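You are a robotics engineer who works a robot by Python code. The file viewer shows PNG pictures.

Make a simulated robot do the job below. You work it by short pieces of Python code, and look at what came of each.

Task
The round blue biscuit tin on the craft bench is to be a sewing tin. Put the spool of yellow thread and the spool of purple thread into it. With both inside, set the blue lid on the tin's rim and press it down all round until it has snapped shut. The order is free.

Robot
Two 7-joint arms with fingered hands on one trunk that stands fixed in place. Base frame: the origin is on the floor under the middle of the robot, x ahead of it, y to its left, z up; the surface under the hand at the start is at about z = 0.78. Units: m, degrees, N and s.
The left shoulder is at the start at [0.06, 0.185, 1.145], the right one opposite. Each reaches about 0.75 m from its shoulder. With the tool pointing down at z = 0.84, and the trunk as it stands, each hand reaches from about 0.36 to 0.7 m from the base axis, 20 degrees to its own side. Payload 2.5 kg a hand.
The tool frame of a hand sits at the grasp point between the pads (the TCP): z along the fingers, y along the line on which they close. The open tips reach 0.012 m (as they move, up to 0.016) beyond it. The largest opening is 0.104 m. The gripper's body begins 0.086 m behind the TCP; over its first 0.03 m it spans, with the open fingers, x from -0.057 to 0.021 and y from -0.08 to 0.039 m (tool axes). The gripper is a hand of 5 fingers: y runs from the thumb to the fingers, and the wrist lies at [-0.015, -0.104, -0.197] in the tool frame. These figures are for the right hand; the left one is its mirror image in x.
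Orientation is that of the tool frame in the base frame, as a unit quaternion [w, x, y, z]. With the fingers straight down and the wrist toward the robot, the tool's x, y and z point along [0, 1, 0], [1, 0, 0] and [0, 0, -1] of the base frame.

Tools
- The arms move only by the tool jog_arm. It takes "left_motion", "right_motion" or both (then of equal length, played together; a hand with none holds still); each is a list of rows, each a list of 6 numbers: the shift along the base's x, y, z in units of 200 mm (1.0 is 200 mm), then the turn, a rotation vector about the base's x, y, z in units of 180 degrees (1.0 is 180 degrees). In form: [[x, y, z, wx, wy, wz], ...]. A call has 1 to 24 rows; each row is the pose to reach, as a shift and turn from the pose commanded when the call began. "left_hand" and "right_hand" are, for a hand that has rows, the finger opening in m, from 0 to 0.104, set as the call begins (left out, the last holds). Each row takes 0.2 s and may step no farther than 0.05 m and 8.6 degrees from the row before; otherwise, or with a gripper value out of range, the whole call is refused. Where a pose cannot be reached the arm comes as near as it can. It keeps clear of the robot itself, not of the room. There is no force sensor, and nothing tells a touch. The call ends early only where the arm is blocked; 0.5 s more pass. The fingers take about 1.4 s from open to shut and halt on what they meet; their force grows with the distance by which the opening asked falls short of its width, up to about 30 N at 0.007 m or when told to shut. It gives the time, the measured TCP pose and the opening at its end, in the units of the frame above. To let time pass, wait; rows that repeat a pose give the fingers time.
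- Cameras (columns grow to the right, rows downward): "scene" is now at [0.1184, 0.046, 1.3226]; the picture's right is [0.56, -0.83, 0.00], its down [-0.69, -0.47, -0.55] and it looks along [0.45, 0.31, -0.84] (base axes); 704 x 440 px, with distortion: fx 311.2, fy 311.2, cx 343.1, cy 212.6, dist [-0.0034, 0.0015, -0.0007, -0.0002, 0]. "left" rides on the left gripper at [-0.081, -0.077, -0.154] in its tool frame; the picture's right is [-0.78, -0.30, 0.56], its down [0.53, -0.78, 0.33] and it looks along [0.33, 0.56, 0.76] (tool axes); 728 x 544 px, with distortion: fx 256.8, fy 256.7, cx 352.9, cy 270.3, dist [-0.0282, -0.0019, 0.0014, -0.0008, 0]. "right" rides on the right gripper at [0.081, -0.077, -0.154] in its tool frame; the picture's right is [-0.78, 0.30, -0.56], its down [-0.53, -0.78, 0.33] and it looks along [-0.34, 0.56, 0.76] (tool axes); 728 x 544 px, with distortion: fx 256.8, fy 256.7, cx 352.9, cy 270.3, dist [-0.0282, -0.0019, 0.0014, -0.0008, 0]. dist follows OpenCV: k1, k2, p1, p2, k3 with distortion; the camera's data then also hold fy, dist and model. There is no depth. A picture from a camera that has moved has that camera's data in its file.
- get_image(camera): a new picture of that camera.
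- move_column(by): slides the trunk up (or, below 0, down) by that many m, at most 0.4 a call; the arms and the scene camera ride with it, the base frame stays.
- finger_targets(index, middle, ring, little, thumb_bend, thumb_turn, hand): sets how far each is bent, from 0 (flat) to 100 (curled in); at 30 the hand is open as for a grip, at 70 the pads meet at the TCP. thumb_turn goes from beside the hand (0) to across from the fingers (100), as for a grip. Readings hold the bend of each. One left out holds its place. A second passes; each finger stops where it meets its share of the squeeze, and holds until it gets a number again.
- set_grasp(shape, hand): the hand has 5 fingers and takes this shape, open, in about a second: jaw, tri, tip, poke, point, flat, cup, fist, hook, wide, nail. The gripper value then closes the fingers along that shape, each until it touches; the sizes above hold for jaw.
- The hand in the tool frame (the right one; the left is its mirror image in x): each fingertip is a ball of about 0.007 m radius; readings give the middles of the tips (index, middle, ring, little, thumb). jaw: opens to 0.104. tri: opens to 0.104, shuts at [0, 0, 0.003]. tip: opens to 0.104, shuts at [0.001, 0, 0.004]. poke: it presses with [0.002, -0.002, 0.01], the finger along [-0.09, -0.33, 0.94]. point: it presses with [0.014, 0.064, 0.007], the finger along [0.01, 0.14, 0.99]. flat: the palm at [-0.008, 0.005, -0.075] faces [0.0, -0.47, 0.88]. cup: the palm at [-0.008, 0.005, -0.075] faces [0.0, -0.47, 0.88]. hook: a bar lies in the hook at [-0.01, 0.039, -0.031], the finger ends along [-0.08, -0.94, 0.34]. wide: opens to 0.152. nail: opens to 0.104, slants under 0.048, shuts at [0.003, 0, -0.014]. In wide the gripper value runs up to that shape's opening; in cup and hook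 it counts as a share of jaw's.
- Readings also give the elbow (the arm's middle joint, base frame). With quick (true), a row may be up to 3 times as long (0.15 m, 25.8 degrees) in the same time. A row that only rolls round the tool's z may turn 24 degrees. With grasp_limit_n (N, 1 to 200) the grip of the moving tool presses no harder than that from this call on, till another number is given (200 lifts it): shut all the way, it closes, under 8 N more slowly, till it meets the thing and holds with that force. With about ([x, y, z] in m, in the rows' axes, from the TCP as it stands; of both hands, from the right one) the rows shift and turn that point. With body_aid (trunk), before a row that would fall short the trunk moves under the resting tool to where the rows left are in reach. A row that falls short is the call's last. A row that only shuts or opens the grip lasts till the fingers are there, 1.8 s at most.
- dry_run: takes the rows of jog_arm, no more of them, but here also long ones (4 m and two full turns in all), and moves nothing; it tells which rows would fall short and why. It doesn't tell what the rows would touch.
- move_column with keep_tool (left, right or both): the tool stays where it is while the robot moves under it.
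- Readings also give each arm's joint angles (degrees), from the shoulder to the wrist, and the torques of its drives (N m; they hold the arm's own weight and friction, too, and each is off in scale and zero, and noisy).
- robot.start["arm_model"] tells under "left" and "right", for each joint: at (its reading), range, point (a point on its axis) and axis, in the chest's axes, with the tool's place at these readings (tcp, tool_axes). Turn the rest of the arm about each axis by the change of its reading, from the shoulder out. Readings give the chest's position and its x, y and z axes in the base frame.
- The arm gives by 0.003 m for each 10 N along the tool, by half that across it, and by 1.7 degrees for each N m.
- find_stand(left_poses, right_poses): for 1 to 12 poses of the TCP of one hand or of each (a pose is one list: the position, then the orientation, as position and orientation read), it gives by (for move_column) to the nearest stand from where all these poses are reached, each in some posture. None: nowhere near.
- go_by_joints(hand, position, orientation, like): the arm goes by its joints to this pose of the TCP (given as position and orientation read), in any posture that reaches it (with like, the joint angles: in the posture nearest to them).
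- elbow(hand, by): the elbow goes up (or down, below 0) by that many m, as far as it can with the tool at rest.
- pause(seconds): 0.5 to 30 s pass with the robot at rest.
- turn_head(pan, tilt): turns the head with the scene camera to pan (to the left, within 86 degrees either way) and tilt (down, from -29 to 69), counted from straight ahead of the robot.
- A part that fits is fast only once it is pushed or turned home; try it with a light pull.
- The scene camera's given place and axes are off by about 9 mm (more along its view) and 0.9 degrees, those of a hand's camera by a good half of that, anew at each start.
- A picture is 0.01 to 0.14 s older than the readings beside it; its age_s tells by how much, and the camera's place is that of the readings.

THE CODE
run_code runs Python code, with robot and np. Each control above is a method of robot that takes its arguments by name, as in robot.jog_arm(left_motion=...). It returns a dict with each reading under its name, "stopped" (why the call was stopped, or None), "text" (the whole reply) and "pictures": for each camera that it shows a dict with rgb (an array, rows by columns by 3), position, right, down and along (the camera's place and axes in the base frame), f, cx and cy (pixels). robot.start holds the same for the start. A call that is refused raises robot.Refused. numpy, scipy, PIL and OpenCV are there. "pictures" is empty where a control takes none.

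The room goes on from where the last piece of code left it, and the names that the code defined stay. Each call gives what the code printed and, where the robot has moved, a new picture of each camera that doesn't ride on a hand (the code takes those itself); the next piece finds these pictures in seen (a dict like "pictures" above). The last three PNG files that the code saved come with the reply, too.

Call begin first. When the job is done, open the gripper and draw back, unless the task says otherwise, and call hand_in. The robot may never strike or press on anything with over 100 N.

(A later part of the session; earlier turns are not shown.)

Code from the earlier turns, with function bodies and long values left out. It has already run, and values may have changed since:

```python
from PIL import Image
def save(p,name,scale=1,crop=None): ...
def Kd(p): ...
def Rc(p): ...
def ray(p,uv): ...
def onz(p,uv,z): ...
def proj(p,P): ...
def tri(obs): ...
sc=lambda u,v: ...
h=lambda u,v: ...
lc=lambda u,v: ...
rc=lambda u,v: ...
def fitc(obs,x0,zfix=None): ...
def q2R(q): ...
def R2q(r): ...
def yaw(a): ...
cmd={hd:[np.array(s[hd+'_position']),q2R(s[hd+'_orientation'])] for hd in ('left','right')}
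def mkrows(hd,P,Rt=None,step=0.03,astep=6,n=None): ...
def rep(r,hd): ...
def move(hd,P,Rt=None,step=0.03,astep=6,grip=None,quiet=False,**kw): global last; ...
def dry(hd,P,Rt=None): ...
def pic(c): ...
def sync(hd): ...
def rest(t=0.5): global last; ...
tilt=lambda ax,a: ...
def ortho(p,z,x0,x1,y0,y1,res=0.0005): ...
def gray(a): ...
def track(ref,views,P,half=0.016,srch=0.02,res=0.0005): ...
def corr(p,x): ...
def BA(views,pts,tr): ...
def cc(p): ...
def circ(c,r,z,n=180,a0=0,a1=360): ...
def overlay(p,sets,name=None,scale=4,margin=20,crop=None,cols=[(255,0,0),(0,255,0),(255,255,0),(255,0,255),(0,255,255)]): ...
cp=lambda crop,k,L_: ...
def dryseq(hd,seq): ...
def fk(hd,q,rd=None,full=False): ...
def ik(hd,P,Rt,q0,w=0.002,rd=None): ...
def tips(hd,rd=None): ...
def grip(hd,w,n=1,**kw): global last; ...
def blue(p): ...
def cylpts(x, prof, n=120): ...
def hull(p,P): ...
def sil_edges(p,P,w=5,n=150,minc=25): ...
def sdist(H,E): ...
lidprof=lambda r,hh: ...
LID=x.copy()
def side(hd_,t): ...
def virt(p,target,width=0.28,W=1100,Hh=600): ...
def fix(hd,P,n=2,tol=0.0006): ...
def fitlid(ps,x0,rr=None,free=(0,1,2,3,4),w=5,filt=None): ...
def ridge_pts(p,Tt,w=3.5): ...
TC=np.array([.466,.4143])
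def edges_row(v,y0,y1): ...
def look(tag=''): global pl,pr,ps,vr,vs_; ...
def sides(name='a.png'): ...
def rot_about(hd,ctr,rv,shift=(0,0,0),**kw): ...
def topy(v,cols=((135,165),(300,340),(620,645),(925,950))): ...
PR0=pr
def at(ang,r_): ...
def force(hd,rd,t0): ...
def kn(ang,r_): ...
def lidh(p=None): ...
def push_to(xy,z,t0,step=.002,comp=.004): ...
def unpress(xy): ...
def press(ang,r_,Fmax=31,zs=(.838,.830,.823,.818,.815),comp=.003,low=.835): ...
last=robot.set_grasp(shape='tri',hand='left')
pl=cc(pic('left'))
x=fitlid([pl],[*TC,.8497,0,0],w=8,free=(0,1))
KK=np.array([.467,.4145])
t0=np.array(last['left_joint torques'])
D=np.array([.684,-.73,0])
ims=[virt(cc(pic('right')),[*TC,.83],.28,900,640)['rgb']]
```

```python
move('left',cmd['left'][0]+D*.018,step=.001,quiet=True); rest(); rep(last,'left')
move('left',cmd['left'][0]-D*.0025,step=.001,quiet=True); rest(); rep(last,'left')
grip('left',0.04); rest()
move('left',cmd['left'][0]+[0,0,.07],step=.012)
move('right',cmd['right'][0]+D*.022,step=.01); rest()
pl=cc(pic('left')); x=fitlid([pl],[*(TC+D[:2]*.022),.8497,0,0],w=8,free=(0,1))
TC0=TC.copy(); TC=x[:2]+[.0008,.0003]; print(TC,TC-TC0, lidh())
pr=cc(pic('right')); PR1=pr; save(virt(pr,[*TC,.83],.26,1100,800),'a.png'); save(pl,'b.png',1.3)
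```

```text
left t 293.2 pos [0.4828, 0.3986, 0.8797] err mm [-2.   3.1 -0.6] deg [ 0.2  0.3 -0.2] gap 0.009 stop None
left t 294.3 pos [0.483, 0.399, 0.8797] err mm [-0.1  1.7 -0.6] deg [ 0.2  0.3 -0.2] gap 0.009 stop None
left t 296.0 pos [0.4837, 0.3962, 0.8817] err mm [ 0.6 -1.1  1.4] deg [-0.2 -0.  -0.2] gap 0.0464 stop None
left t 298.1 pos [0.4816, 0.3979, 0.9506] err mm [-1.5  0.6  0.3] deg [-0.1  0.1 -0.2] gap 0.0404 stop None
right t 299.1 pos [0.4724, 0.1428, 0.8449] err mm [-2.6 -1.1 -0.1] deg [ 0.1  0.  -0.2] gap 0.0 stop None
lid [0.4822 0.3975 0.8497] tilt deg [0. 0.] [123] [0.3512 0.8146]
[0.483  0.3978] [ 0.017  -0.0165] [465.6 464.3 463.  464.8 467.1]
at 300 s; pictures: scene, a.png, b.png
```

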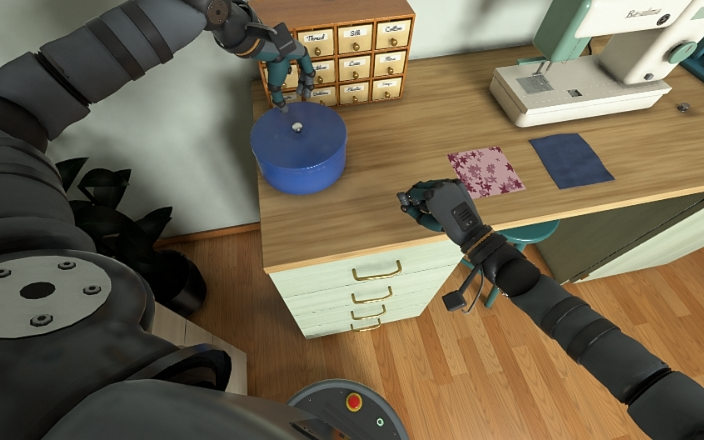

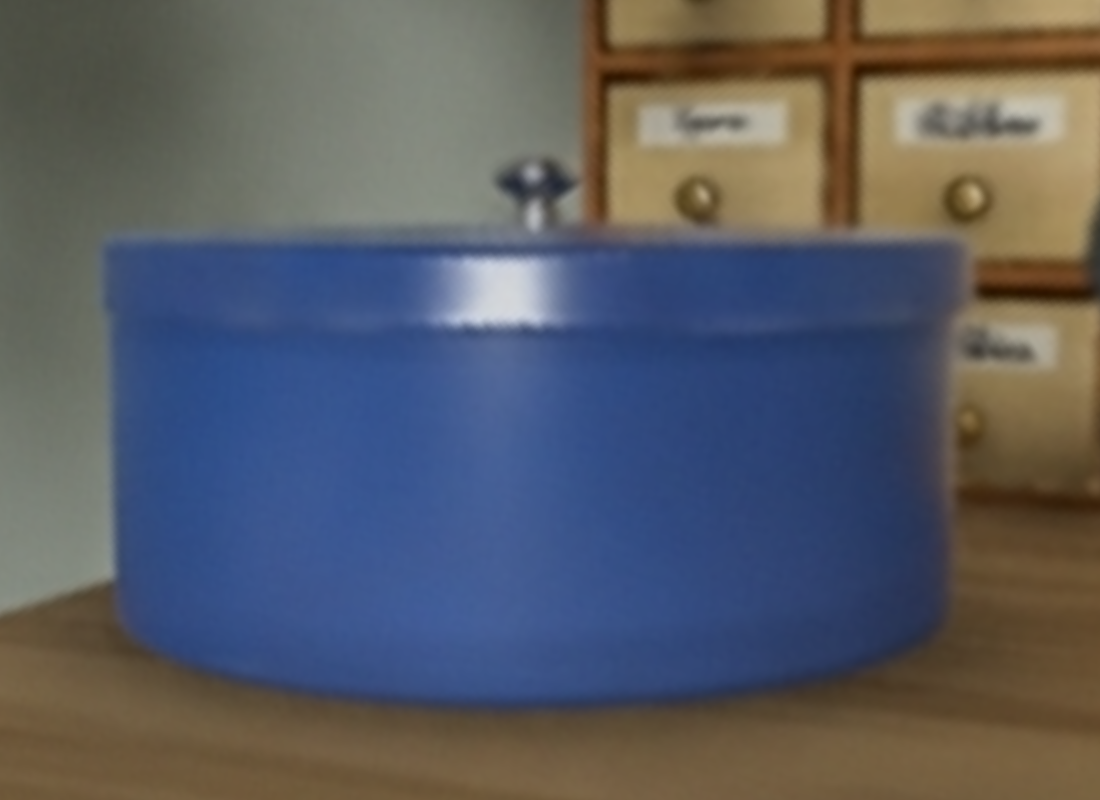

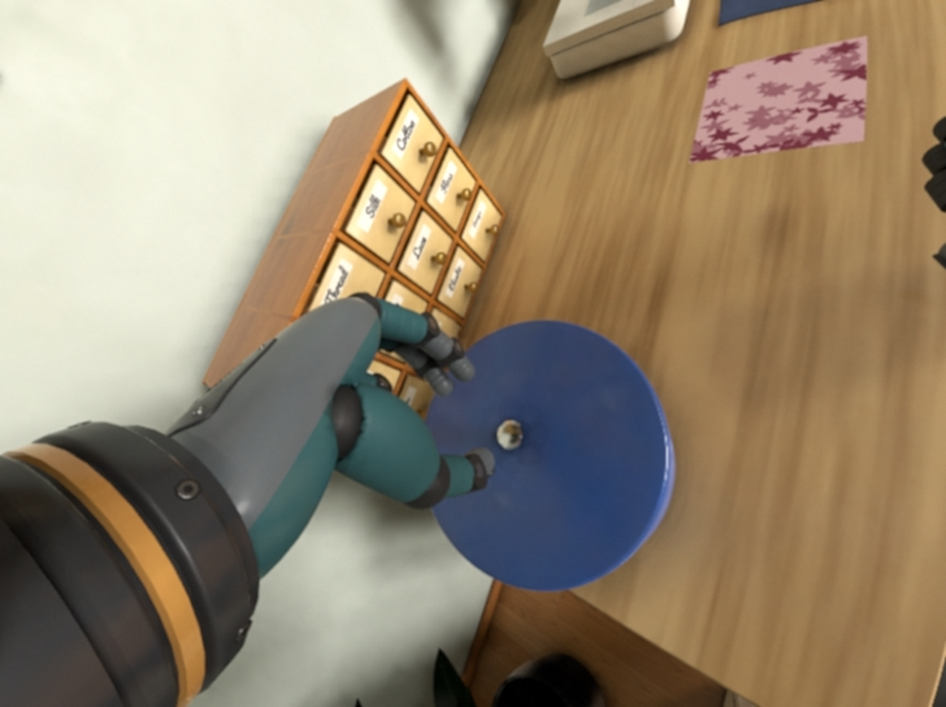

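```python
def knuckles():
    global last
    last=robot.set_grasp(shape='fist',hand='left')
    last=robot.finger_targets(hand='left',thumb_bend=25,thumb_turn=0); rest(4.0)
    last=robot.finger_targets(hand='left',index=100,middle=100,ring=100,little=100); rest(); print(last['left_bend'],last['left_fingertips'])
knuckles()
xy=kn(0,0)+[.001,.002]
move('left',[*xy,.89],step=.015,quiet=True); move('left',[*xy,.866],step=.008); rest(); t0=np.array(last['left_joint torques'])
pl=cc(pic('left')); pr=cc(pic('right')); save(virt(pr,[*TC,.89],.12,800,600),'a.png'); overlay(pl,[circ(TC,.011,.881,20)],'b.png',scale=6,margin=40); save(virt(cc(pic('scene')),[*TC,.89],.14,800,600),'c.png')
```

```text
[100.0, 100.0, 100.0, 100.0, 34.0, 3.0] [[-0.0049, -0.005, -0.0564], [0.0096, -0.0065, -0.0585], [0.0254, -0.0096, -0.0629], [0.0366, -0.0099, -0.0663], [-0.1082, -0.032, -0.0816]]
left t 311.1 pos [0.4631, 0.3908, 0.8658] err mm [-0.9  0.  -0.2] deg [-0.1  0.1 -0.2] gap 0.0941 stop None
b.png crop (277, 240, 379, 348) scale 6
at 312 s; pictures: scene, a.png, b.png, c.png
```

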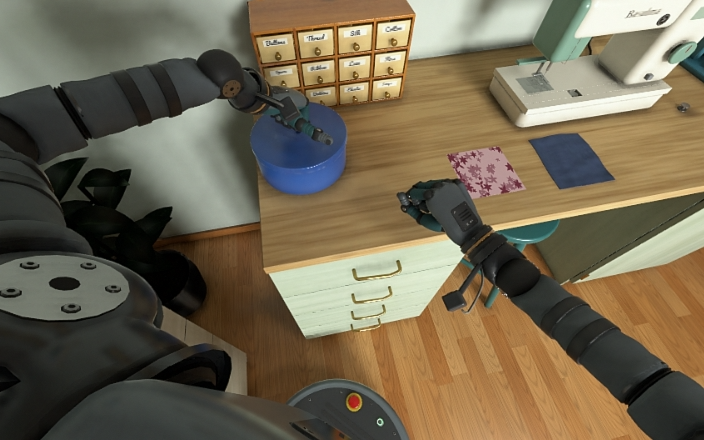

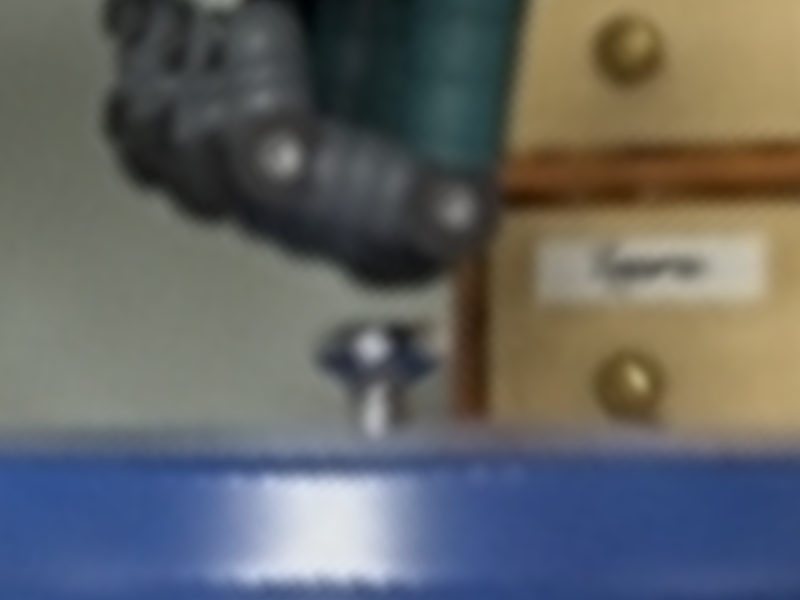

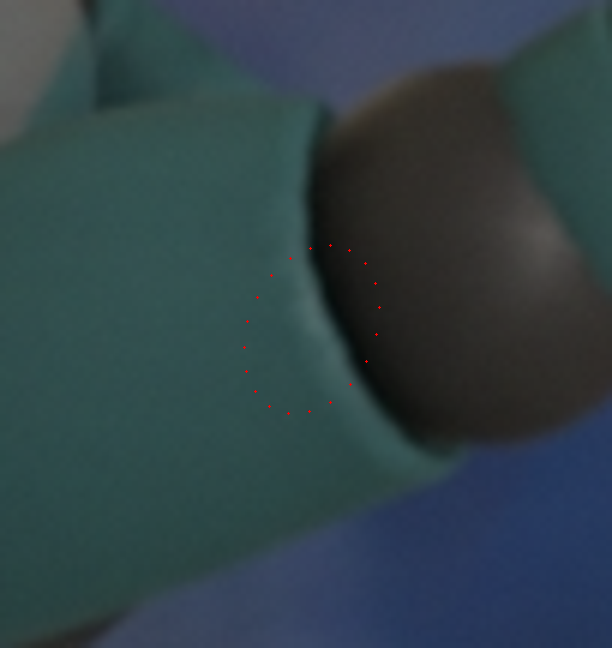

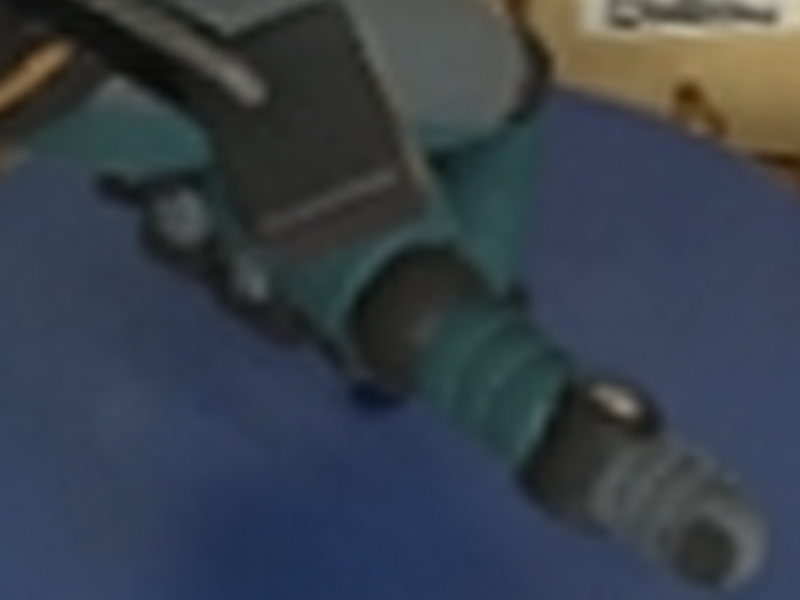

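```python
def overh(p=None):
    p=p or cc(pic('right')); v=virt(p,[*TC,.83],.26,1100,800); A=v['rgb'].astype(float); o=[]
    for y0,y1 in ((262,300),(340,380)):
        c=A[y0:y1].mean(0); bl=c[:,2]-(c[:,0]+c[:,1])/2; mid=(bl[60:85].mean()+bl[150:170].mean())/2; k=70+np.where(bl[70:]>mid)[0][0]; o.append(k-1+(mid-bl[k-1])/(bl[k]-bl[k-1]))
    return round(o[1]-o[0],1)
print(overh(PR1),overh(PR0))
move('left',[*xy,.878],quiet=True)
xy=kn(180,.033)
move('left',[*xy,.878],quiet=True); move('left',[*xy,.849],step=.008,quiet=True); rest(); t0=np.array(last['left_joint torques'])
for z in (.838,.828,.820,.814,.809,.805):
    F=push_to(xy,z,t0,comp=.007); print('   ',overh(),np.array(last['left_joint torques']))
    if F[2]>45: break
rest(1.0); save(virt(cc(pic('right')),[*TC,.83],.26,1100,800),'a.png')
unpress(xy); rest(); print(lidh(),overh())
```

```text
6.9 22.4
 z 0.838 pos-xy [-0.1  1. ] zpos 0.8448 ang [ 0.2 -1.1 -0. ] F [ 0.4 -0.1  9.5] [463.5 461.7 464.9 465.4 466.6]
    7.7 [ 1.25  5.37  2.18  0.   -0.09  0.05  0.09]
 z 0.828 pos-xy [5.2 0. ] zpos 0.844 ang [ 0.6 -2.  -0.2] F [-0.1  1.9 23.4] [464.3 461.7 465.  465.7 467.1]
    7.8 [-3.33  1.75 -3.    0.1   0.79 -1.74 -0.02]
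 z 0.82 pos-xy [5.7 0.4] zpos 0.8423 ang [ 0.6 -2.8 -0.2] F [ 5.6  2.6 30.6] [465.6 462.7 464.4 466.6 467.8]
    7.7 [-7.88  0.73 -7.4   0.43  1.25 -3.26 -0.04]
left t 322.1 pos [0.4404, 0.3913, 0.8424] err mm [15.9  3.2 28.4] deg [ 0.7 -3.6 -0.2] gap 0.0942 stop stopped in row 4 (left hand): the arm was blocked; the commanded pose is now the measured one
time_s: 322.1
left_position: [0.4404, 0.3913, 0.8424]
left_orientation: [0.018, 0.708, 0.705, 0.027]
left_finger_gap: 0.0942
left_shape: fingers
left_bend: [100.0, 100.0, 100.0, 100.0, 35.0, 3.0]
left_fingertips: [[-0.0049, -0.005, -0.0564], [0.0094, -0.0095, -0.062], [0.0254, -0.0096, -0.0629], [0.0366, -0.0099, -0.0663], [-0.1082, -0.032, -0.0816]]
left_joint angles: [30.0, 86.5, -52.2, 103.1, 59.2, -31.7, 31.5]
left_joint torques: [3.19, 7.63, 3.97, 0.33, -0.07, 0.18, 0.08]
left_elbow: [0.0864, 0.4522, 1.1287]
right_position: [0.4737, 0.1431, 0.8462]
right_orientation: [0.08, 0.155, 0.873, 
Traceback (most recent call last):
  File "code51", line 12, in <module>
    F=push_to(xy,z,t0,comp=.007); print('   ',overh(),np.array(last['left_joint torques']))
  File "code43", line 6, in push_to
    move('left',[*nxy,z],step=step,quiet=True); rest(); F=force('left',last,t0)
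    ~~~~^^^^^^^^^^^^^^^^^^^^^^^^^^^^^^^^^^^^^^
  File "code4", line 27, in move
    rep(r,hd); print(r['text'][:600]); cmd[hd]=[np.array(r[hd+'_position']),q2R(r[hd+'_orientation'])]; raise RuntimeError('stopped')
                                                                                                        ^^^^^^^^^^^^^^^^^^^^^^^^^^^^^
RuntimeError: stopped
at 322 s; pictures: scene
```

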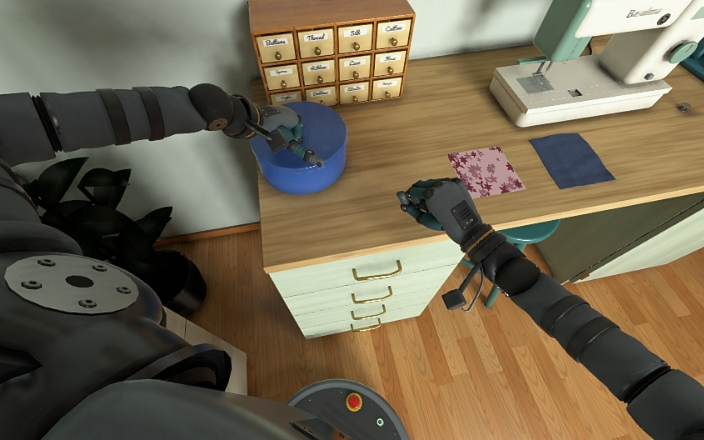

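```python
print(last['text'][600:1600])
move('left',cmd['left'][0]+[-.002,0,.008],step=.004); move('left',[*xy,.93],yaw(0),step=.015); rest()
print(lidh(),overh()); pr=cc(pic('right')); save(virt(pr,[*TC,.83],.26,1100,800),'a.png')
pl=cc(pic('left')); x=fitlid([pl],[*TC,.8497,0,0],w=8,free=(0,1))
```

```text
0.455]
right_finger_gap: 0.0
right_shape: fist
right_bend: [100.0, 100.0, 100.0, 100.0, 85.0, 84.0]
right_fingertips: [[0.0047, -0.0049, -0.0579], [-0.0104, -0.0072, -0.058], [-0.0245, -0.0107, -0.0626], [-0.0373, -0.0106, -0.0671], [0.02, 0.0184, -0.0193]]
right_joint angles: [52.1, 18.5, -90.6, 67.8, -149.4, -29.4, -153.9]
right_joint torques: [10.08, 0.04, 4.59, 1.88, 0.3, -0.98, -0.05]
right_elbow: [0.2675, -0.2524, 0.9878]
left joints allow a turn about the tool's z of: [0.0, -190.0]
trunk travel left (down, up): [-0.705, 0.145]
chest position: [0.0035, 0.0025, 1.1491]
chest axes: [[1.0, 0.0001, -0.0033], [-0.0001, 1.0, -0.0019], [0.0033, 0.0019, 1.0]]
head pan, tilt: [33.9, 56.6]
stopped in row 4 (left hand): the arm was blocked; the commanded pose is now the measured one
left t 322.9 pos [0.4358, 0.3915, 0.8499] err mm [-2.6  0.2 -0.5] deg [0.  0.3 0. ] gap 0.0942 stop None
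left t 324.5 pos [0.429, 0.3892, 0.9282] err mm [-1.   0.4 -1.8] deg [-0.1  0.1 -0.2] gap 0.0942 stop None
[466.1 464.7 464.7 465.8 467.4] 7.9
lid [0.4822 0.3986 0.8497] tilt deg [0. 0.] [66] [0.1898 0.461 ]
at 325 s; pictures: scene, a.png
```

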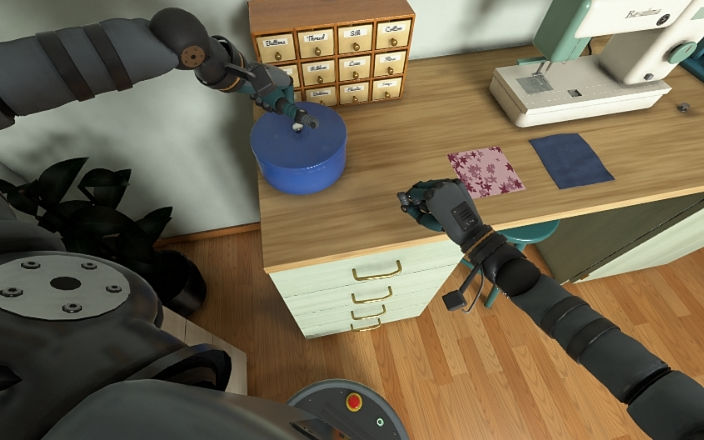

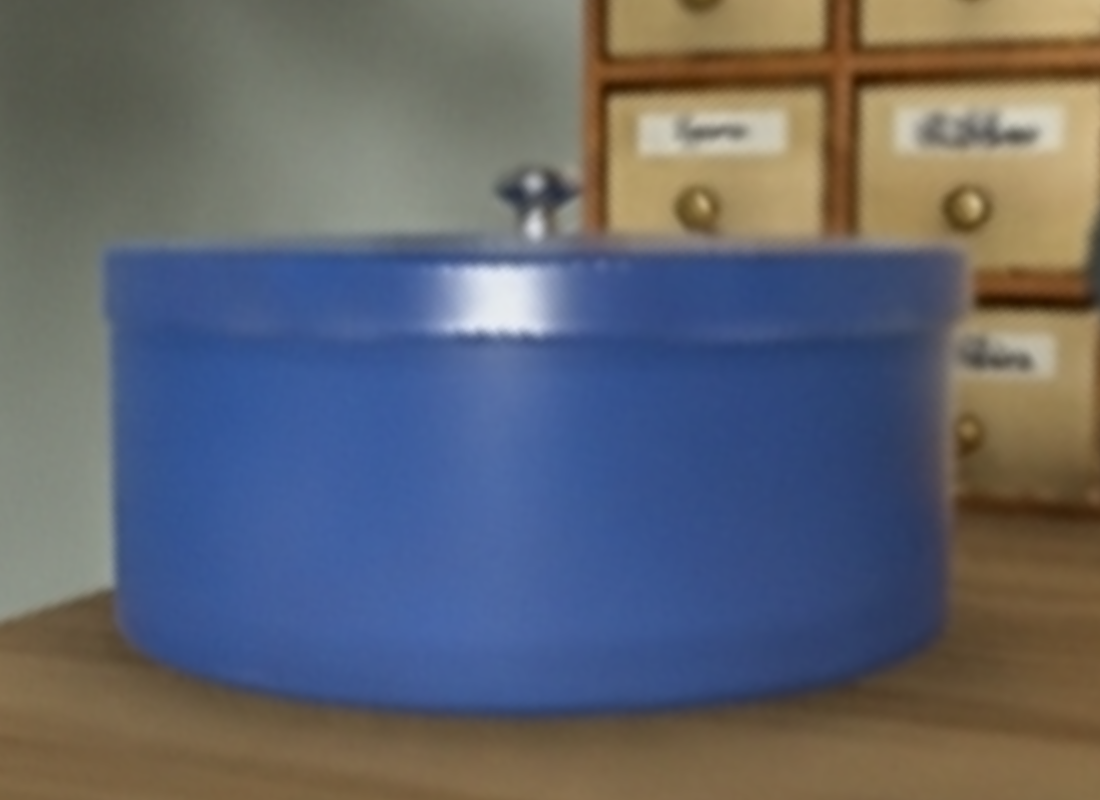

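```python
def press(ang,r_,Fmax=29.5,zs=(.832,.822,.819,.817),comp=.003,low=.834):
    xy=kn(ang,r_)-[.003,0]; print('press',ang,r_)
    move('left',[*xy,.872],step=.02,quiet=True); move('left',[*xy,.849],step=.008,quiet=True); rest(); t0=np.array(last['left_joint torques'])
    for z in zs:
        F=push_to(xy,z,t0,comp=comp,step=.003)
        if F[2]>Fmax: break
        if last['left_position'][2]<low: print('low!'); break
    im=virt(cc(pic('right')),[*TC,.83],.28,500,370)['rgb']
    move('left',[*xy,.848],step=.005,quiet=True); move('left',[*xy,.872],step=.015,quiet=True); return im
ims=[press(a,.084) for a in (180,150,120,90,60,30)]
Image.fromarray(np.vstack([np.hstack(ims[:3]),np.hstack(ims[3:])])).save('a.png'); rest(); print(lidh(),overh())
```

```text
press 180 0.084
 z 0.832 pos-xy [1.7 0.3] zpos 0.8393 ang [ 0.2 -1.1 -0.4] F [-1.8  0.5 16.3] [464.4 465.2 463.6 467.  468.6]
 z 0.822 pos-xy [ 5.2 -1.5] zpos 0.8381 ang [ 0.3 -2.1 -0.5] F [ 0.8  1.5 29.8] [465.5 466.5 465.9 467.8 471.3]
press 150 0.084
 z 0.832 pos-xy [ 0.7 -0.3] zpos 0.8395 ang [ 0.1 -1.2 -0.1] F [-3.7 -0.8 16.5] [466.2 465.4 465.4 467.8 469.5]
 z 0.822 pos-xy [ 3.6 -0.7] zpos 0.8381 ang [ 0.1 -2.5 -0. ] F [-1.5  1.  28.9] [467.9 466.9 466.1 469.5 471.1]
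 z 0.819 pos-xy [6.  0.3] zpos 0.8388 ang [-0.1 -2.5 -0. ] F [ 4.7 -1.  28.8] [470.2 469.2 468.  471.1 473.8]
 z 0.817 pos-xy [ 6.2 -3.1] zpos 0.8374 ang [-0.1 -2.8 -0. ] F [ 5.4 -1.5 32. ] [469.9 469.6 468.  472.2 474. ]
press 120 0.084
 z 0.832 pos-xy [ 1.6 -0.7] zpos 0.8383 ang [-0.1 -1.1 -0. ] F [ 0.1  0.1 13.8] [471.8 473.8 472.1 474.  476.6]
 z 0.822 pos-xy [ 5.  -0.3] zpos 0.8361 ang [-0.1 -2.   0.2] F [-2.3 -1.  27.7] [471.5 471.9 470.  473.  475.8]
 z 0.819 pos-xy [ 4.5 -1.7] zpos 0.8364 ang [ 0.  -2.1  0.3] F [ 4.5 -1.6 28.5] [473.3 474.8 472.  474.7 477.1]
 z 0.817 pos-xy [ 4.6 -1.2] zpos 0.836 ang [ 0.1 -2.3  0.2] F [ 1.8 -2.5 32.4] [475.3 476.4 473.8 476.9 479.4]
press 90 0.084
 z 0.832 pos-xy [1.6 0.4] zpos 0.837 ang [ 0.  -0.6 -0. ] F [-3.7 -1.8 11.3] [478.  477.9 478.6 478.7 481. ]
 z 0.822 pos-xy [2.1 0.6] zpos 0.8362 ang [ 0.2 -1.6  0.3] F [-2.6 -1.9 23.2] [477.3 477.1 476.8 478.1 481.1]
 z 0.819 pos-xy [2.4 0.5] zpos 0.8361 ang [ 0.2 -1.9  0.3] F [-2.8 -1.4 27. ] [477.1 477.4 476.8 477.3 479.6]
 z 0.817 pos-xy [2.5 0.5] zpos 0.8361 ang [ 0.1 -2.2  0.5] F [-2.  -1.5 29.5] [475.6 475.8 476.7 476.7 479.3]
press 60 0.084
 z 0.832 pos-xy [-0.8  1.2] zpos 0.8374 ang [ 0.  -0.6  0.2] F [-2.5  0.5 12.8] [477.6 476.6 476.7 479.  479.6]
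 z 0.822 pos-xy [3.1 0.9] zpos 0.8366 ang [ 0.1 -1.5  0.3] F [-6.1  0.5 26.1] [476.6 475.3 474.4 477.1 478.5]
 z 0.819 pos-xy [3.4 0.9] zpos 0.8366 ang [ 0.2 -1.9  0.5] F [-2.7  1.7 28.6] [476.5 474.8 474.3 476.4 479.1]
 z 0.817 pos-xy [3.3 0.8] zpos 0.8365 ang [ 0.  -2.1  0.5] F [-0.6  2.3 31. ] [476.6 475.2 474.2 477.4 478.2]
press 30 0.084
 z 0.832 pos-xy [2.1 1. ] zpos 0.8387 ang [ 0.1 -0.7  0.2] F [-2.1  0.  13.2] [474.8 473.1 473.  476.2 476.2]
 z 0.822 pos-xy [ 3.5 -0.5] zpos 0.8374 ang [ 0.2 -1.7  0.3] F [ 0.4  1.2 23.6] [474.5 473.4 471.9 476.6 476.3]
 z 0.819 pos-xy [ 3.6 -0.5] zpos 0.8372 ang [ 0.3 -1.8  0.3] F [ 0.5  2.2 27.5] [474.5 472.7 472.2 475.7 476.6]
 z 0.817 pos-xy [ 3.5 -0.5] zpos 0.8372 ang [ 0.4 -2.   0.3] F [ 2.2  2.4 29.7] [472.6 471.1 470.6 474.2 476.2]
[475.2 473.5 471.7 477.4 476.9] 8.1
at 392 s; pictures: scene, a.png
```

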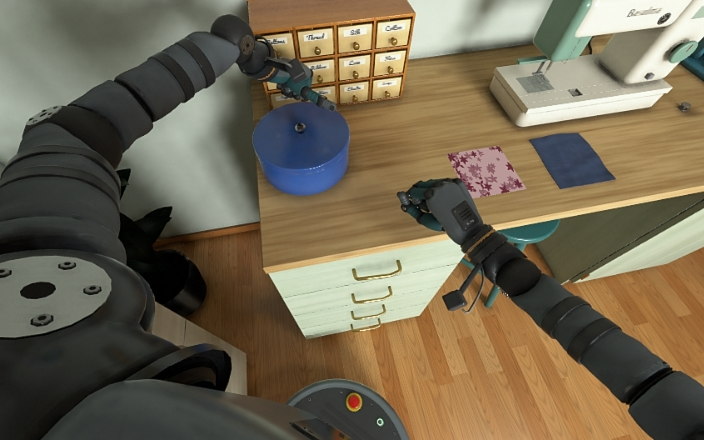

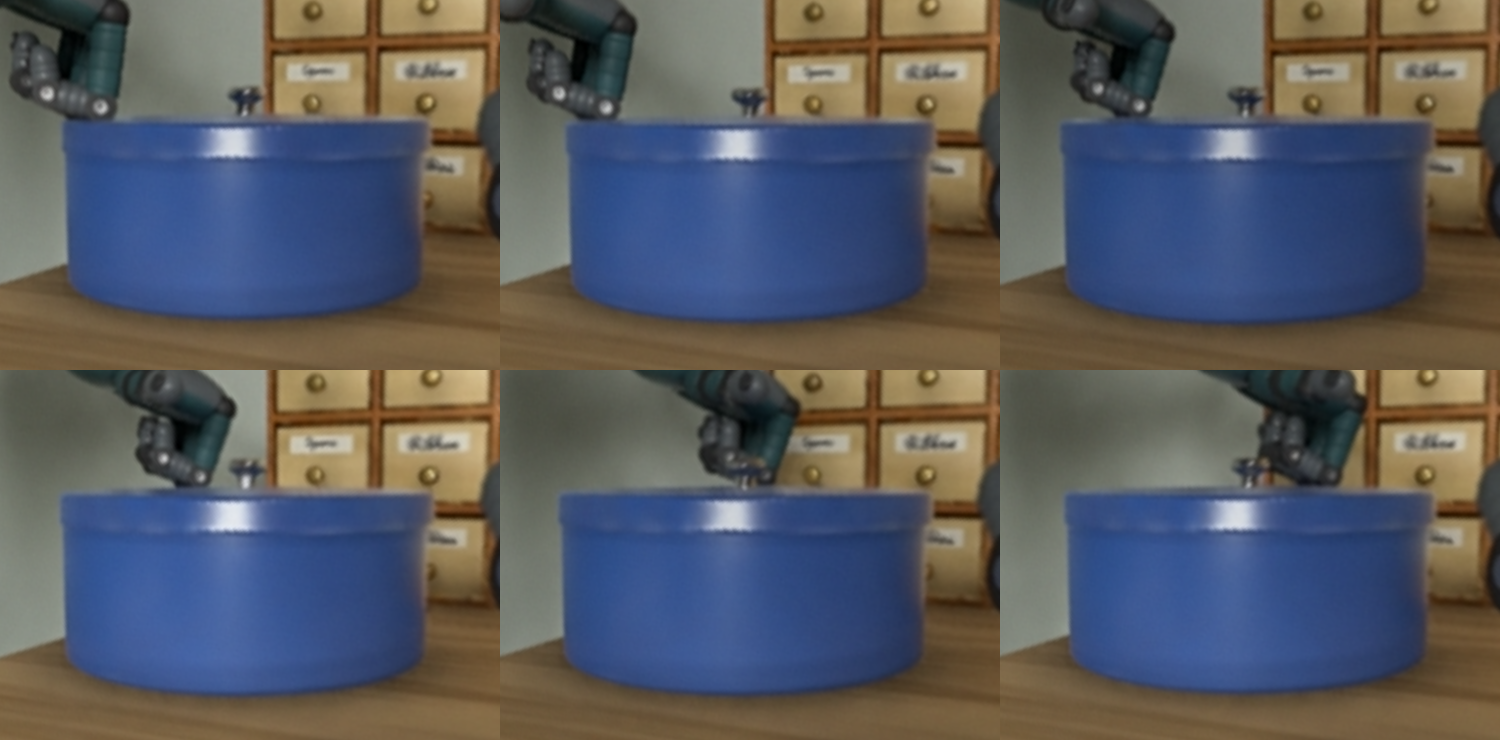

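```python
def relocate():
    global TC
    move('left',[TC[0]-.04,TC[1],.93],quiet=True); rest()
    pl=cc(pic('left')); x=fitlid([pl],[*TC,.8497,0,0],w=12,free=(0,1)); x=fitlid([pl],x,w=5,free=(0,1))
    TC=x[:2]+[.0008,-.0003]; print('TC',TC,'moved',TC-TC0); overlay(pl,[circ(x,LID[2],.867,90)],'b.png',scale=3); return pl
relocate(); print(lidh(),overh())
```

```text
lid [0.4821 0.3919 0.8497] tilt deg [0. 0.] [76] [0.2232 0.49  ]
lid [0.4822 0.392  0.8497] tilt deg [0. 0.] [74] [0.2201 0.4663]
TC [0.483  0.3917] moved [ 0.017  -0.0226]
b.png crop (288, 186, 508, 421) scale 3
[468.3 466.6 466.1 468.1 470.8] 8.1
at 393 s; pictures: scene, b.png
```

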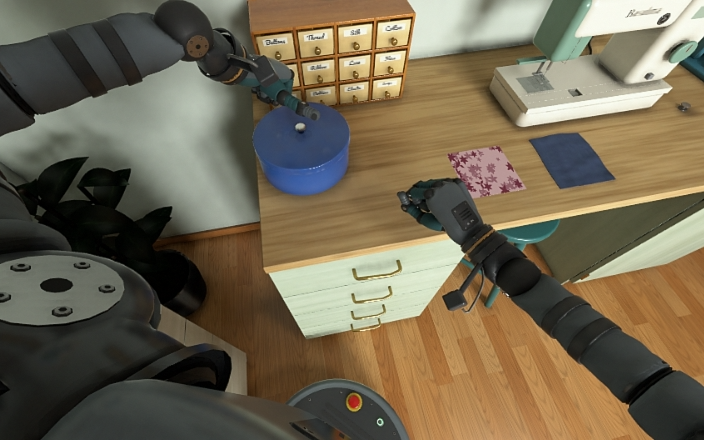

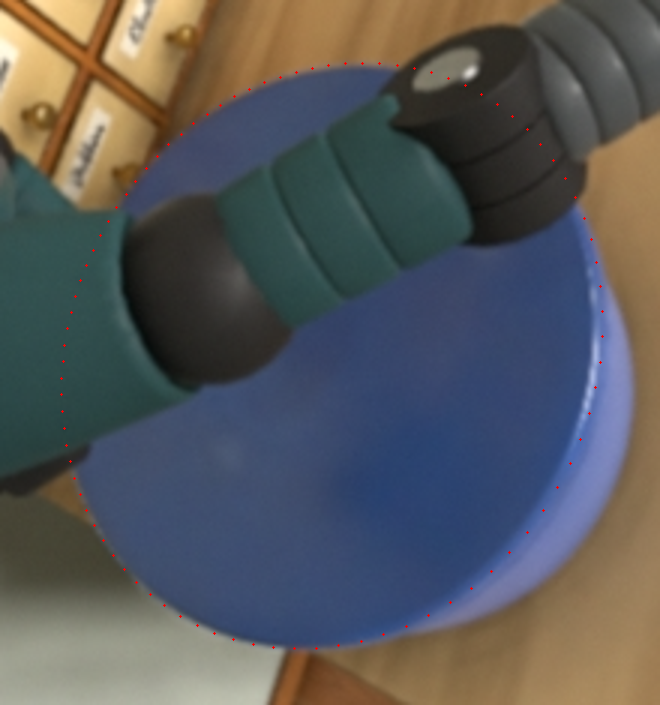

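```python
ims=[press(a,.082) for a in (0,-30,-60)]
relocate()
ims+=[press(a,.082) for a in (-90,-120,-150)]
relocate()
Image.fromarray(np.vstack([np.hstack(ims[:3]),np.hstack(ims[3:])])).save('a.png'); rest(); print(lidh(),overh())
```

```text
press 0 0.082
 z 0.832 pos-xy [-0.5  0.4] zpos 0.8383 ang [ 0.2 -0.6  0.2] F [-4.1  0.9 14.6] [468.3 467.2 465.3 467.3 470.1]
 z 0.822 pos-xy [-0.3  0.5] zpos 0.8371 ang [ 0.4 -1.9  0.2] F [-5.3  2.3 25.9] [467.5 465.8 464.7 464.6 467.6]
 z 0.819 pos-xy [-0.   0.5] zpos 0.837 ang [ 0.4 -2.2  0.4] F [-6.8  2.3 30. ] [468.  465.8 464.4 465.4 468.5]
press -30 0.082
 z 0.832 pos-xy [-0.8  0.1] zpos 0.8384 ang [ 0.2 -0.7  0.2] F [-5.6  0.5 14.8] [468.7 467.1 465.2 467.5 463.3]
 z 0.822 pos-xy [2.5 0.7] zpos 0.8374 ang [ 0.5 -1.8  0.2] F [-7.1  0.5 26.9] [468.8 467.4 464.7 468.5 463.1]
 z 0.819 pos-xy [2.8 0. ] zpos 0.8375 ang [ 0.4 -2.   0.2] F [-5.2  1.1 30.1] [469.1 466.7 464.2 468.  462.7]
press -60 0.082
 z 0.832 pos-xy [ 1.8 -0.4] zpos 0.8385 ang [ 0.6 -0.9 -0. ] F [-6.1  1.4 15.7] [468.5 467.2 465.  464.6 466. ]
 z 0.822 pos-xy [ 1.9 -0.8] zpos 0.8373 ang [ 0.8 -1.9 -0. ] F [-5.8  1.1 27.3] [467.6 466.5 463.7 464.9 465.9]
 z 0.819 pos-xy [ 2.2 -0.7] zpos 0.8371 ang [ 0.8 -2.1  0.2] F [-4.8  0.2 29.3] [467.8 466.1 463.4 463.8 464.6]
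 z 0.817 pos-xy [ 2.3 -0.6] zpos 0.8371 ang [ 1.  -2.3 -0. ] F [-2.6  0.4 31.3] [467.2 465.3 463.7 463.7 465.1]
lid [0.484  0.3856 0.8497] tilt deg [0. 0.] [53] [0.7075 1.384 ]
lid [0.4861 0.3894 0.8497] tilt deg [0. 0.] [70] [0.2297 0.6246]
TC [0.4869 0.3891] moved [ 0.0209 -0.0252]
b.png crop (284, 185, 500, 417) scale 3
press -90 0.082
 z 0.832 pos-xy [0.2 0.4] zpos 0.8377 ang [ 0.4 -0.7  0.2] F [-5.4  1.8 14.5] [467.  465.6 462.9 459.4 468.8]
 z 0.822 pos-xy [2.6 0.2] zpos 0.8386 ang [ 0.8 -1.8  0.2] F [-8.6  2.4 28.3] [465.4 463.2 460.5 457.9 466.4]
 z 0.819 pos-xy [ 2.8 -0.4] zpos 0.8373 ang [ 0.9 -2.2  0.2] F [-7.5  2.5 31.9] [465.6 463.7 460.7 456.7 467. ]
press -120 0.082
 z 0.832 pos-xy [ 0.  -1.4] zpos 0.8376 ang [ 0.2 -0.6  0.1] F [-5.3 -0.8 14.3] [464.6 461.1 456.2 464.8 468.4]
 z 0.822 pos-xy [ 0.3 -0.9] zpos 0.8357 ang [ 0.6 -1.8 -0. ] F [-6.3 -0.5 28.5] [464.3 461.1 454.8 463.7 467.8]
 z 0.819 pos-xy [ 0.7 -1. ] zpos 0.8356 ang [ 0.7 -2.   0.2] F [-8.5  0.1 33.8] [464.3 459.4 453.9 463.4 467.1]
press -150 0.082
 z 0.832 pos-xy [-0.4 -0.6] zpos 0.8371 ang [ 0.2 -0.6  0.2] F [-4.9  0.8 14. ] [460.3 460.4 462.  464.7 467.3]
 z 0.822 pos-xy [0.4 1. ] zpos 0.8361 ang [ 0.6 -1.8 -0. ] F [-7.   0.4 27.4] [460.8 460.2 462.1 464.9 468.2]
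 z 0.819 pos-xy [0.7 0.9] zpos 0.8359 ang [ 0.6 -2.1  0.2] F [-10.    1.   33.4] [460.5 459.9 462.6 465.7 467.5]
lid [0.4861 0.3893 0.8497] tilt deg [0. 0.] [68] [0.2481 0.7255]
lid [0.4867 0.3904 0.8497] tilt deg [0. 0.] [72] [0.2076 0.52  ]
TC [0.4875 0.3901] moved [ 0.0215 -0.0242]
b.png crop (283, 190, 499, 424) scale 3
[467.1 465.4 465.7 467.4 469.4] 7.1
at 457 s; pictures: scene, b.png, a.png
```

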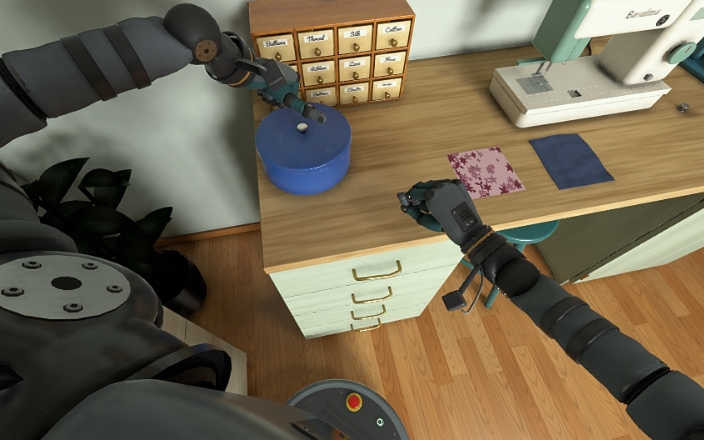

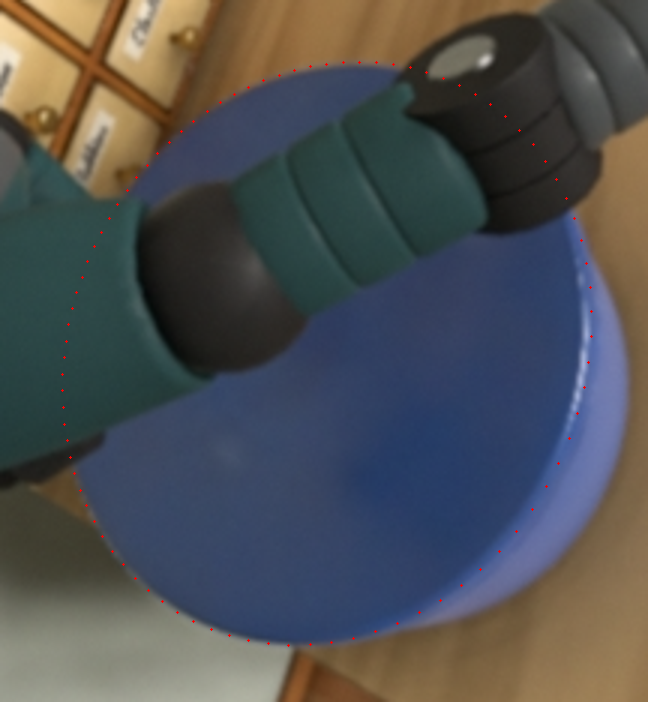

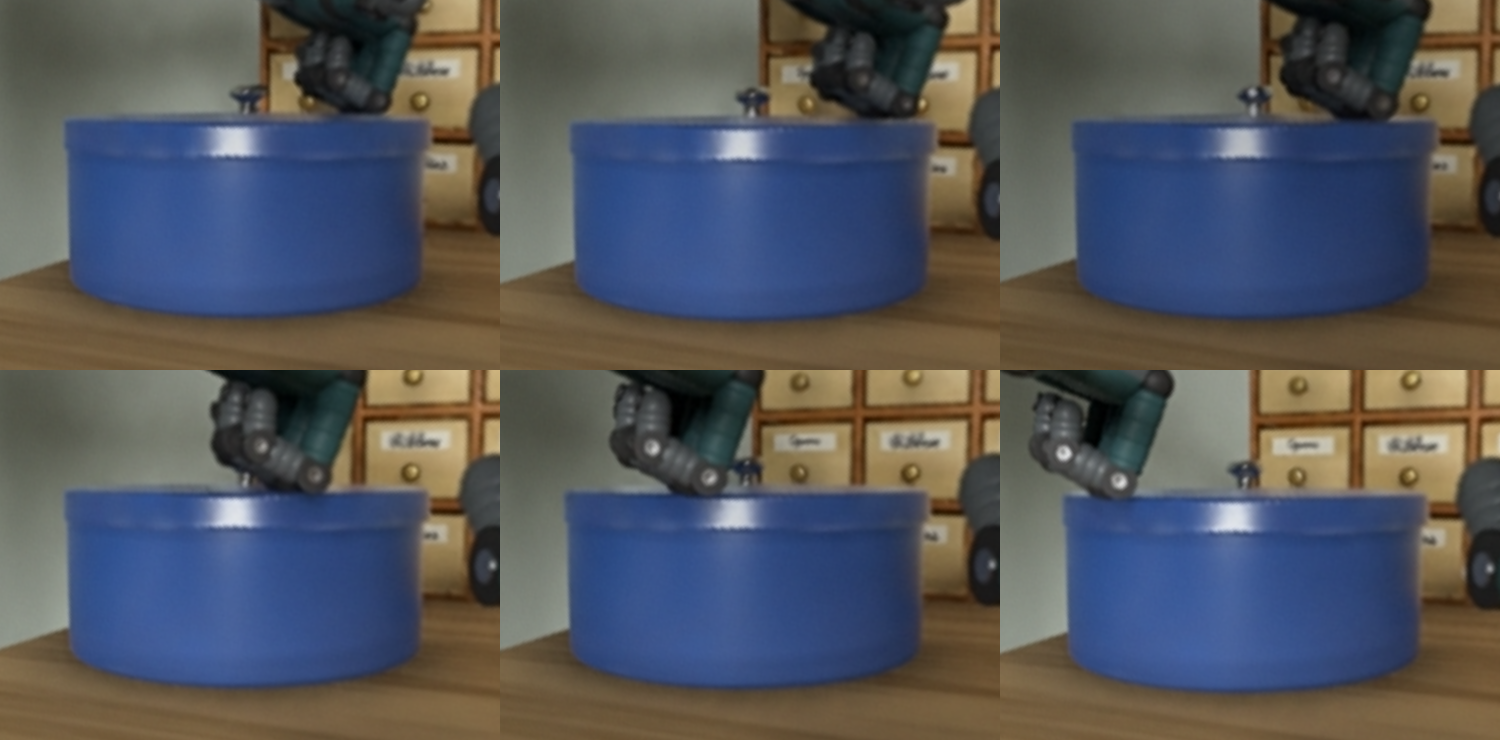

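```python
def foot(p):
    v=virt(p,[*TC,.83],.26,1100,800); A=v['rgb'].astype(float); o=[]
    for a,b in ((200,260),(450,650),(820,880)):
        c=A[:,a:b].mean(1); bl=c[:,2]-(c[:,0]+c[:,1])/2; mid=(bl[590:620].mean()+bl[760:790].mean())/2; k=620+np.where(bl[620:]<mid)[0][0]; o.append(k-1+(mid-bl[k-1])/(bl[k]-bl[k-1]))
    return np.round(o,1)
def totri():
    global last
    move('left',[*TC,.95],yaw(0),quiet=True); last=robot.set_grasp(shape='tri',hand='left'); rest(3.0); grip('left',0.04); rest()
def takeknob():
    global TC
    pl=cc(pic('left')); x=fitlid([pl],[*TC,.8497,0,0],w=8,free=(0,1)); x=fitlid([pl],x,w=4,free=(0,1)); TC=x[:2]+[.0008,.0003]
    KK=TC+[.0015,.0005]
    move('left',[*KK,.895],step=.015,quiet=True); move('left',[*KK,.8812],step=.005); rest()
    grip('left',0.0,grasp_limit_n=15); rest(2.0); rep(last,'left')
totri(); takeknob(); t0=np.array(last['left_joint torques'])
p=cc(pic('right')); ims=[virt(p,[*TC,.83],.28,900,640)['rgb']]; h0=lidh(p); print(h0,foot(p))
for i in range(6):
    move('left',cmd['left'][0]+[0,0,.001],quiet=True); rest(); p=cc(pic('right')); hh=lidh(p); print(round(cmd['left'][0][2],4),last['left_position'],force('left',last,t0),hh-h0,foot(p))
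    if np.median(hh-h0)>9: break
ims.append(virt(p,[*TC,.83],.28,900,640)['rgb'])
Image.fromarray(np.hstack(ims)).save('a.png')
```

```text
left t 463.9 pos [0.4864, 0.3904, 0.9474] err mm [-1.1  0.3 -2.6] deg [0.  0.3 0. ] gap 0.0403 stop None
lid [0.4864 0.3905 0.8497] tilt deg [0. 0.] [122] [0.3666 0.7723]
lid [0.4864 0.3905 0.8497] tilt deg [0. 0.] [122] [0.3646 0.7185]
left t 466.6 pos [0.4861, 0.3906, 0.8807] err mm [-2.6 -0.7 -0.5] deg [-0.1  0.1  0.1] gap 0.0403 stop None
left t 467.8 pos [0.4849, 0.3908, 0.8809] err mm [-3.8 -0.5 -0.3] deg [-0.1  0.6  0. ] gap 0.0282 stop None
left t 469.9 pos [0.4869, 0.3903, 0.8806] err mm [-1.8 -1.  -0.6] deg [-0.1  0.2  0. ] gap 0.0116 stop None
[467.5 466.2 464.5 466.9 470.3] [685.1 715.4 682.7]
0.8822 [0.487, 0.3903, 0.8806] [-1.  -0.8 -0.3] [ 0.2 -0.2  0.5  0.5  0.3] [685.  715.5 682.7]
0.8832 [0.487, 0.3903, 0.8807] [ 0.5 -1.3 -3.2] [ 0.1 -0.6 -0.3 -0.3  0.2] [684.9 715.2 682.6]
0.8842 [0.4864, 0.3921, 0.8836] [-1.8  0.8 -3.6] [ 6.5  4.   1.9 -1.6  1. ] [683.7 713.9 680.9]
0.8852 [0.4864, 0.3918, 0.8835] [-1.3  0.6 -3.5] [ 6.4  3.9  1.9 -1.8  0.9] [683.4 713.5 680.5]
0.8862 [0.4872, 0.3915, 0.884] [ 1.8  0.4 -4.5] [10.2  7.5  5.5  1.2  3.8] [683.4 713.7 681.2]
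0.8872 [0.4868, 0.3906, 0.8841] [-2.6  0.5 -3.6] [14.1 13.1 11.6  7.   8.1] [683.4 713.7 681. ]
at 476 s; pictures: scene, a.png
```

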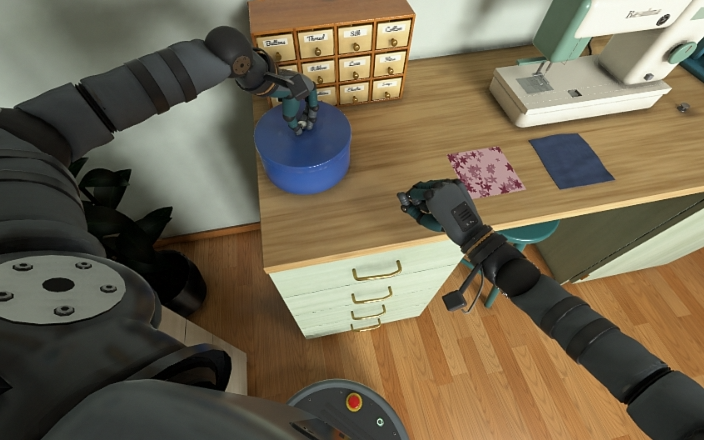

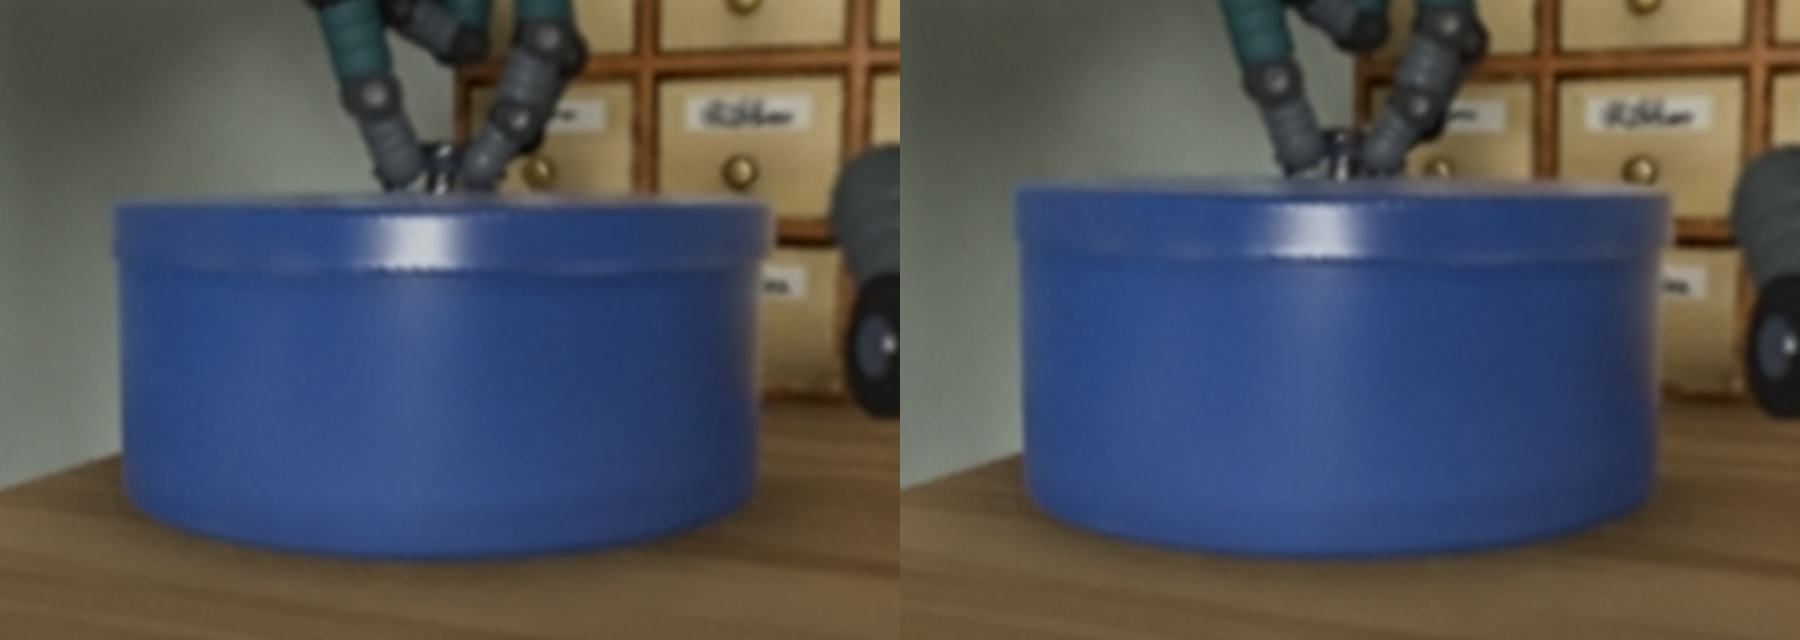

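```python
LOG=[]
def Jm(hd,rd):
    q=np.array(rd[hd+'_joint angles']); J=[]
    for i in range(7):
        d=np.zeros(7); d[i]=.1; a,b=fk(hd,q+d,rd),fk(hd,q-d,rd); J.append(np.r_[a[0]-b[0],(a[1]*b[1].inv()).as_rotvec()]/np.radians(.2))
    return np.array(J).T
xy=TC+[.001,.0005]
move('left',[*xy,.8805],step=.002,quiet=True); rest(); t0=np.array(last['left_joint torques']); B0=dict(last); print(lidh(),overh(),last['left_joint angles'])
for z in (.875,.870,.865,.860):
    F=push_to(xy,z,t0,comp=.006); LOG.append((dict(last),cmd['left'][0].copy(),cmd['left'][1],t0)); print('    ',overh(),[last['left_fingertips'][i] for i in (0,1,4)],np.array(last['left_joint torques'])-t0)
    if F[2]>33: break
print(Jm('left',last)[2])
save(virt(cc(pic('right')),[*TC,.87],.26,1100,800),'a.png')
```

```text
[465.7 464.4 462.3 465.  468.8] 7.2 [40.2, 74.5, -44.1, 92.1, 68.3, -51.6, 16.5]
 z 0.875 pos-xy [-1.5 -0.6] zpos 0.8804 ang [-0.2 -0.2  0.1] F [-2.6 -1.6  9.5] [465.2 464.  462.2 465.  468.3]
     7.6 [[-0.0099, 0.0092, 0.0041], [0.0093, 0.0148, 0.003], [0.0, -0.0143, 0.0025]] [-3.32 -1.06 -2.97 -1.29 -0.38 -0.61 -0.13]
 z 0.87 pos-xy [-0.2 -1.2] zpos 0.8805 ang [-0.2 -0.1  0.2] F [-4.3 -1.3 15.3] [466.9 465.1 463.5 465.4 469.3]
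     7.5 [[-0.0096, 0.0093, 0.0038], [0.0093, 0.0148, 0.003], [0.001, -0.014, 0.002]] [-5.5  -2.24 -4.8  -1.49 -0.39 -0.59 -0.13]
 z 0.865 pos-xy [ 0.1 -1.1] zpos 0.8804 ang [-0.3 -0.2  0.2] F [-6.8 -2.2 22.2] [467.  464.3 461.4 463.8 467. ]
     7.4 [[-0.0096, 0.0093, 0.0038], [0.0093, 0.0131, 0.0032], [0.0012, -0.0146, 0.0021]] [-7.75 -3.25 -6.83 -2.38 -0.61 -0.92 -0.22]
 z 0.86 pos-xy [ 0.1 -1.2] zpos 0.8803 ang [-0.3 -0.3  0. ] F [-8.5 -1.5 28.9] [466.3 463.3 460.8 463.4 466.6]
     7.3 [[-0.0085, 0.0085, 0.004], [0.0093, 0.0131, 0.0032], [0.0012, -0.0146, 0.0021]] [-10.19  -4.92  -9.07  -2.66  -0.57  -1.37  -0.27]
[ 0.4311  0.1588  0.3733  0.0778 -0.0058  0.1064  0.0093]
at 483 s; pictures: scene, a.png
```

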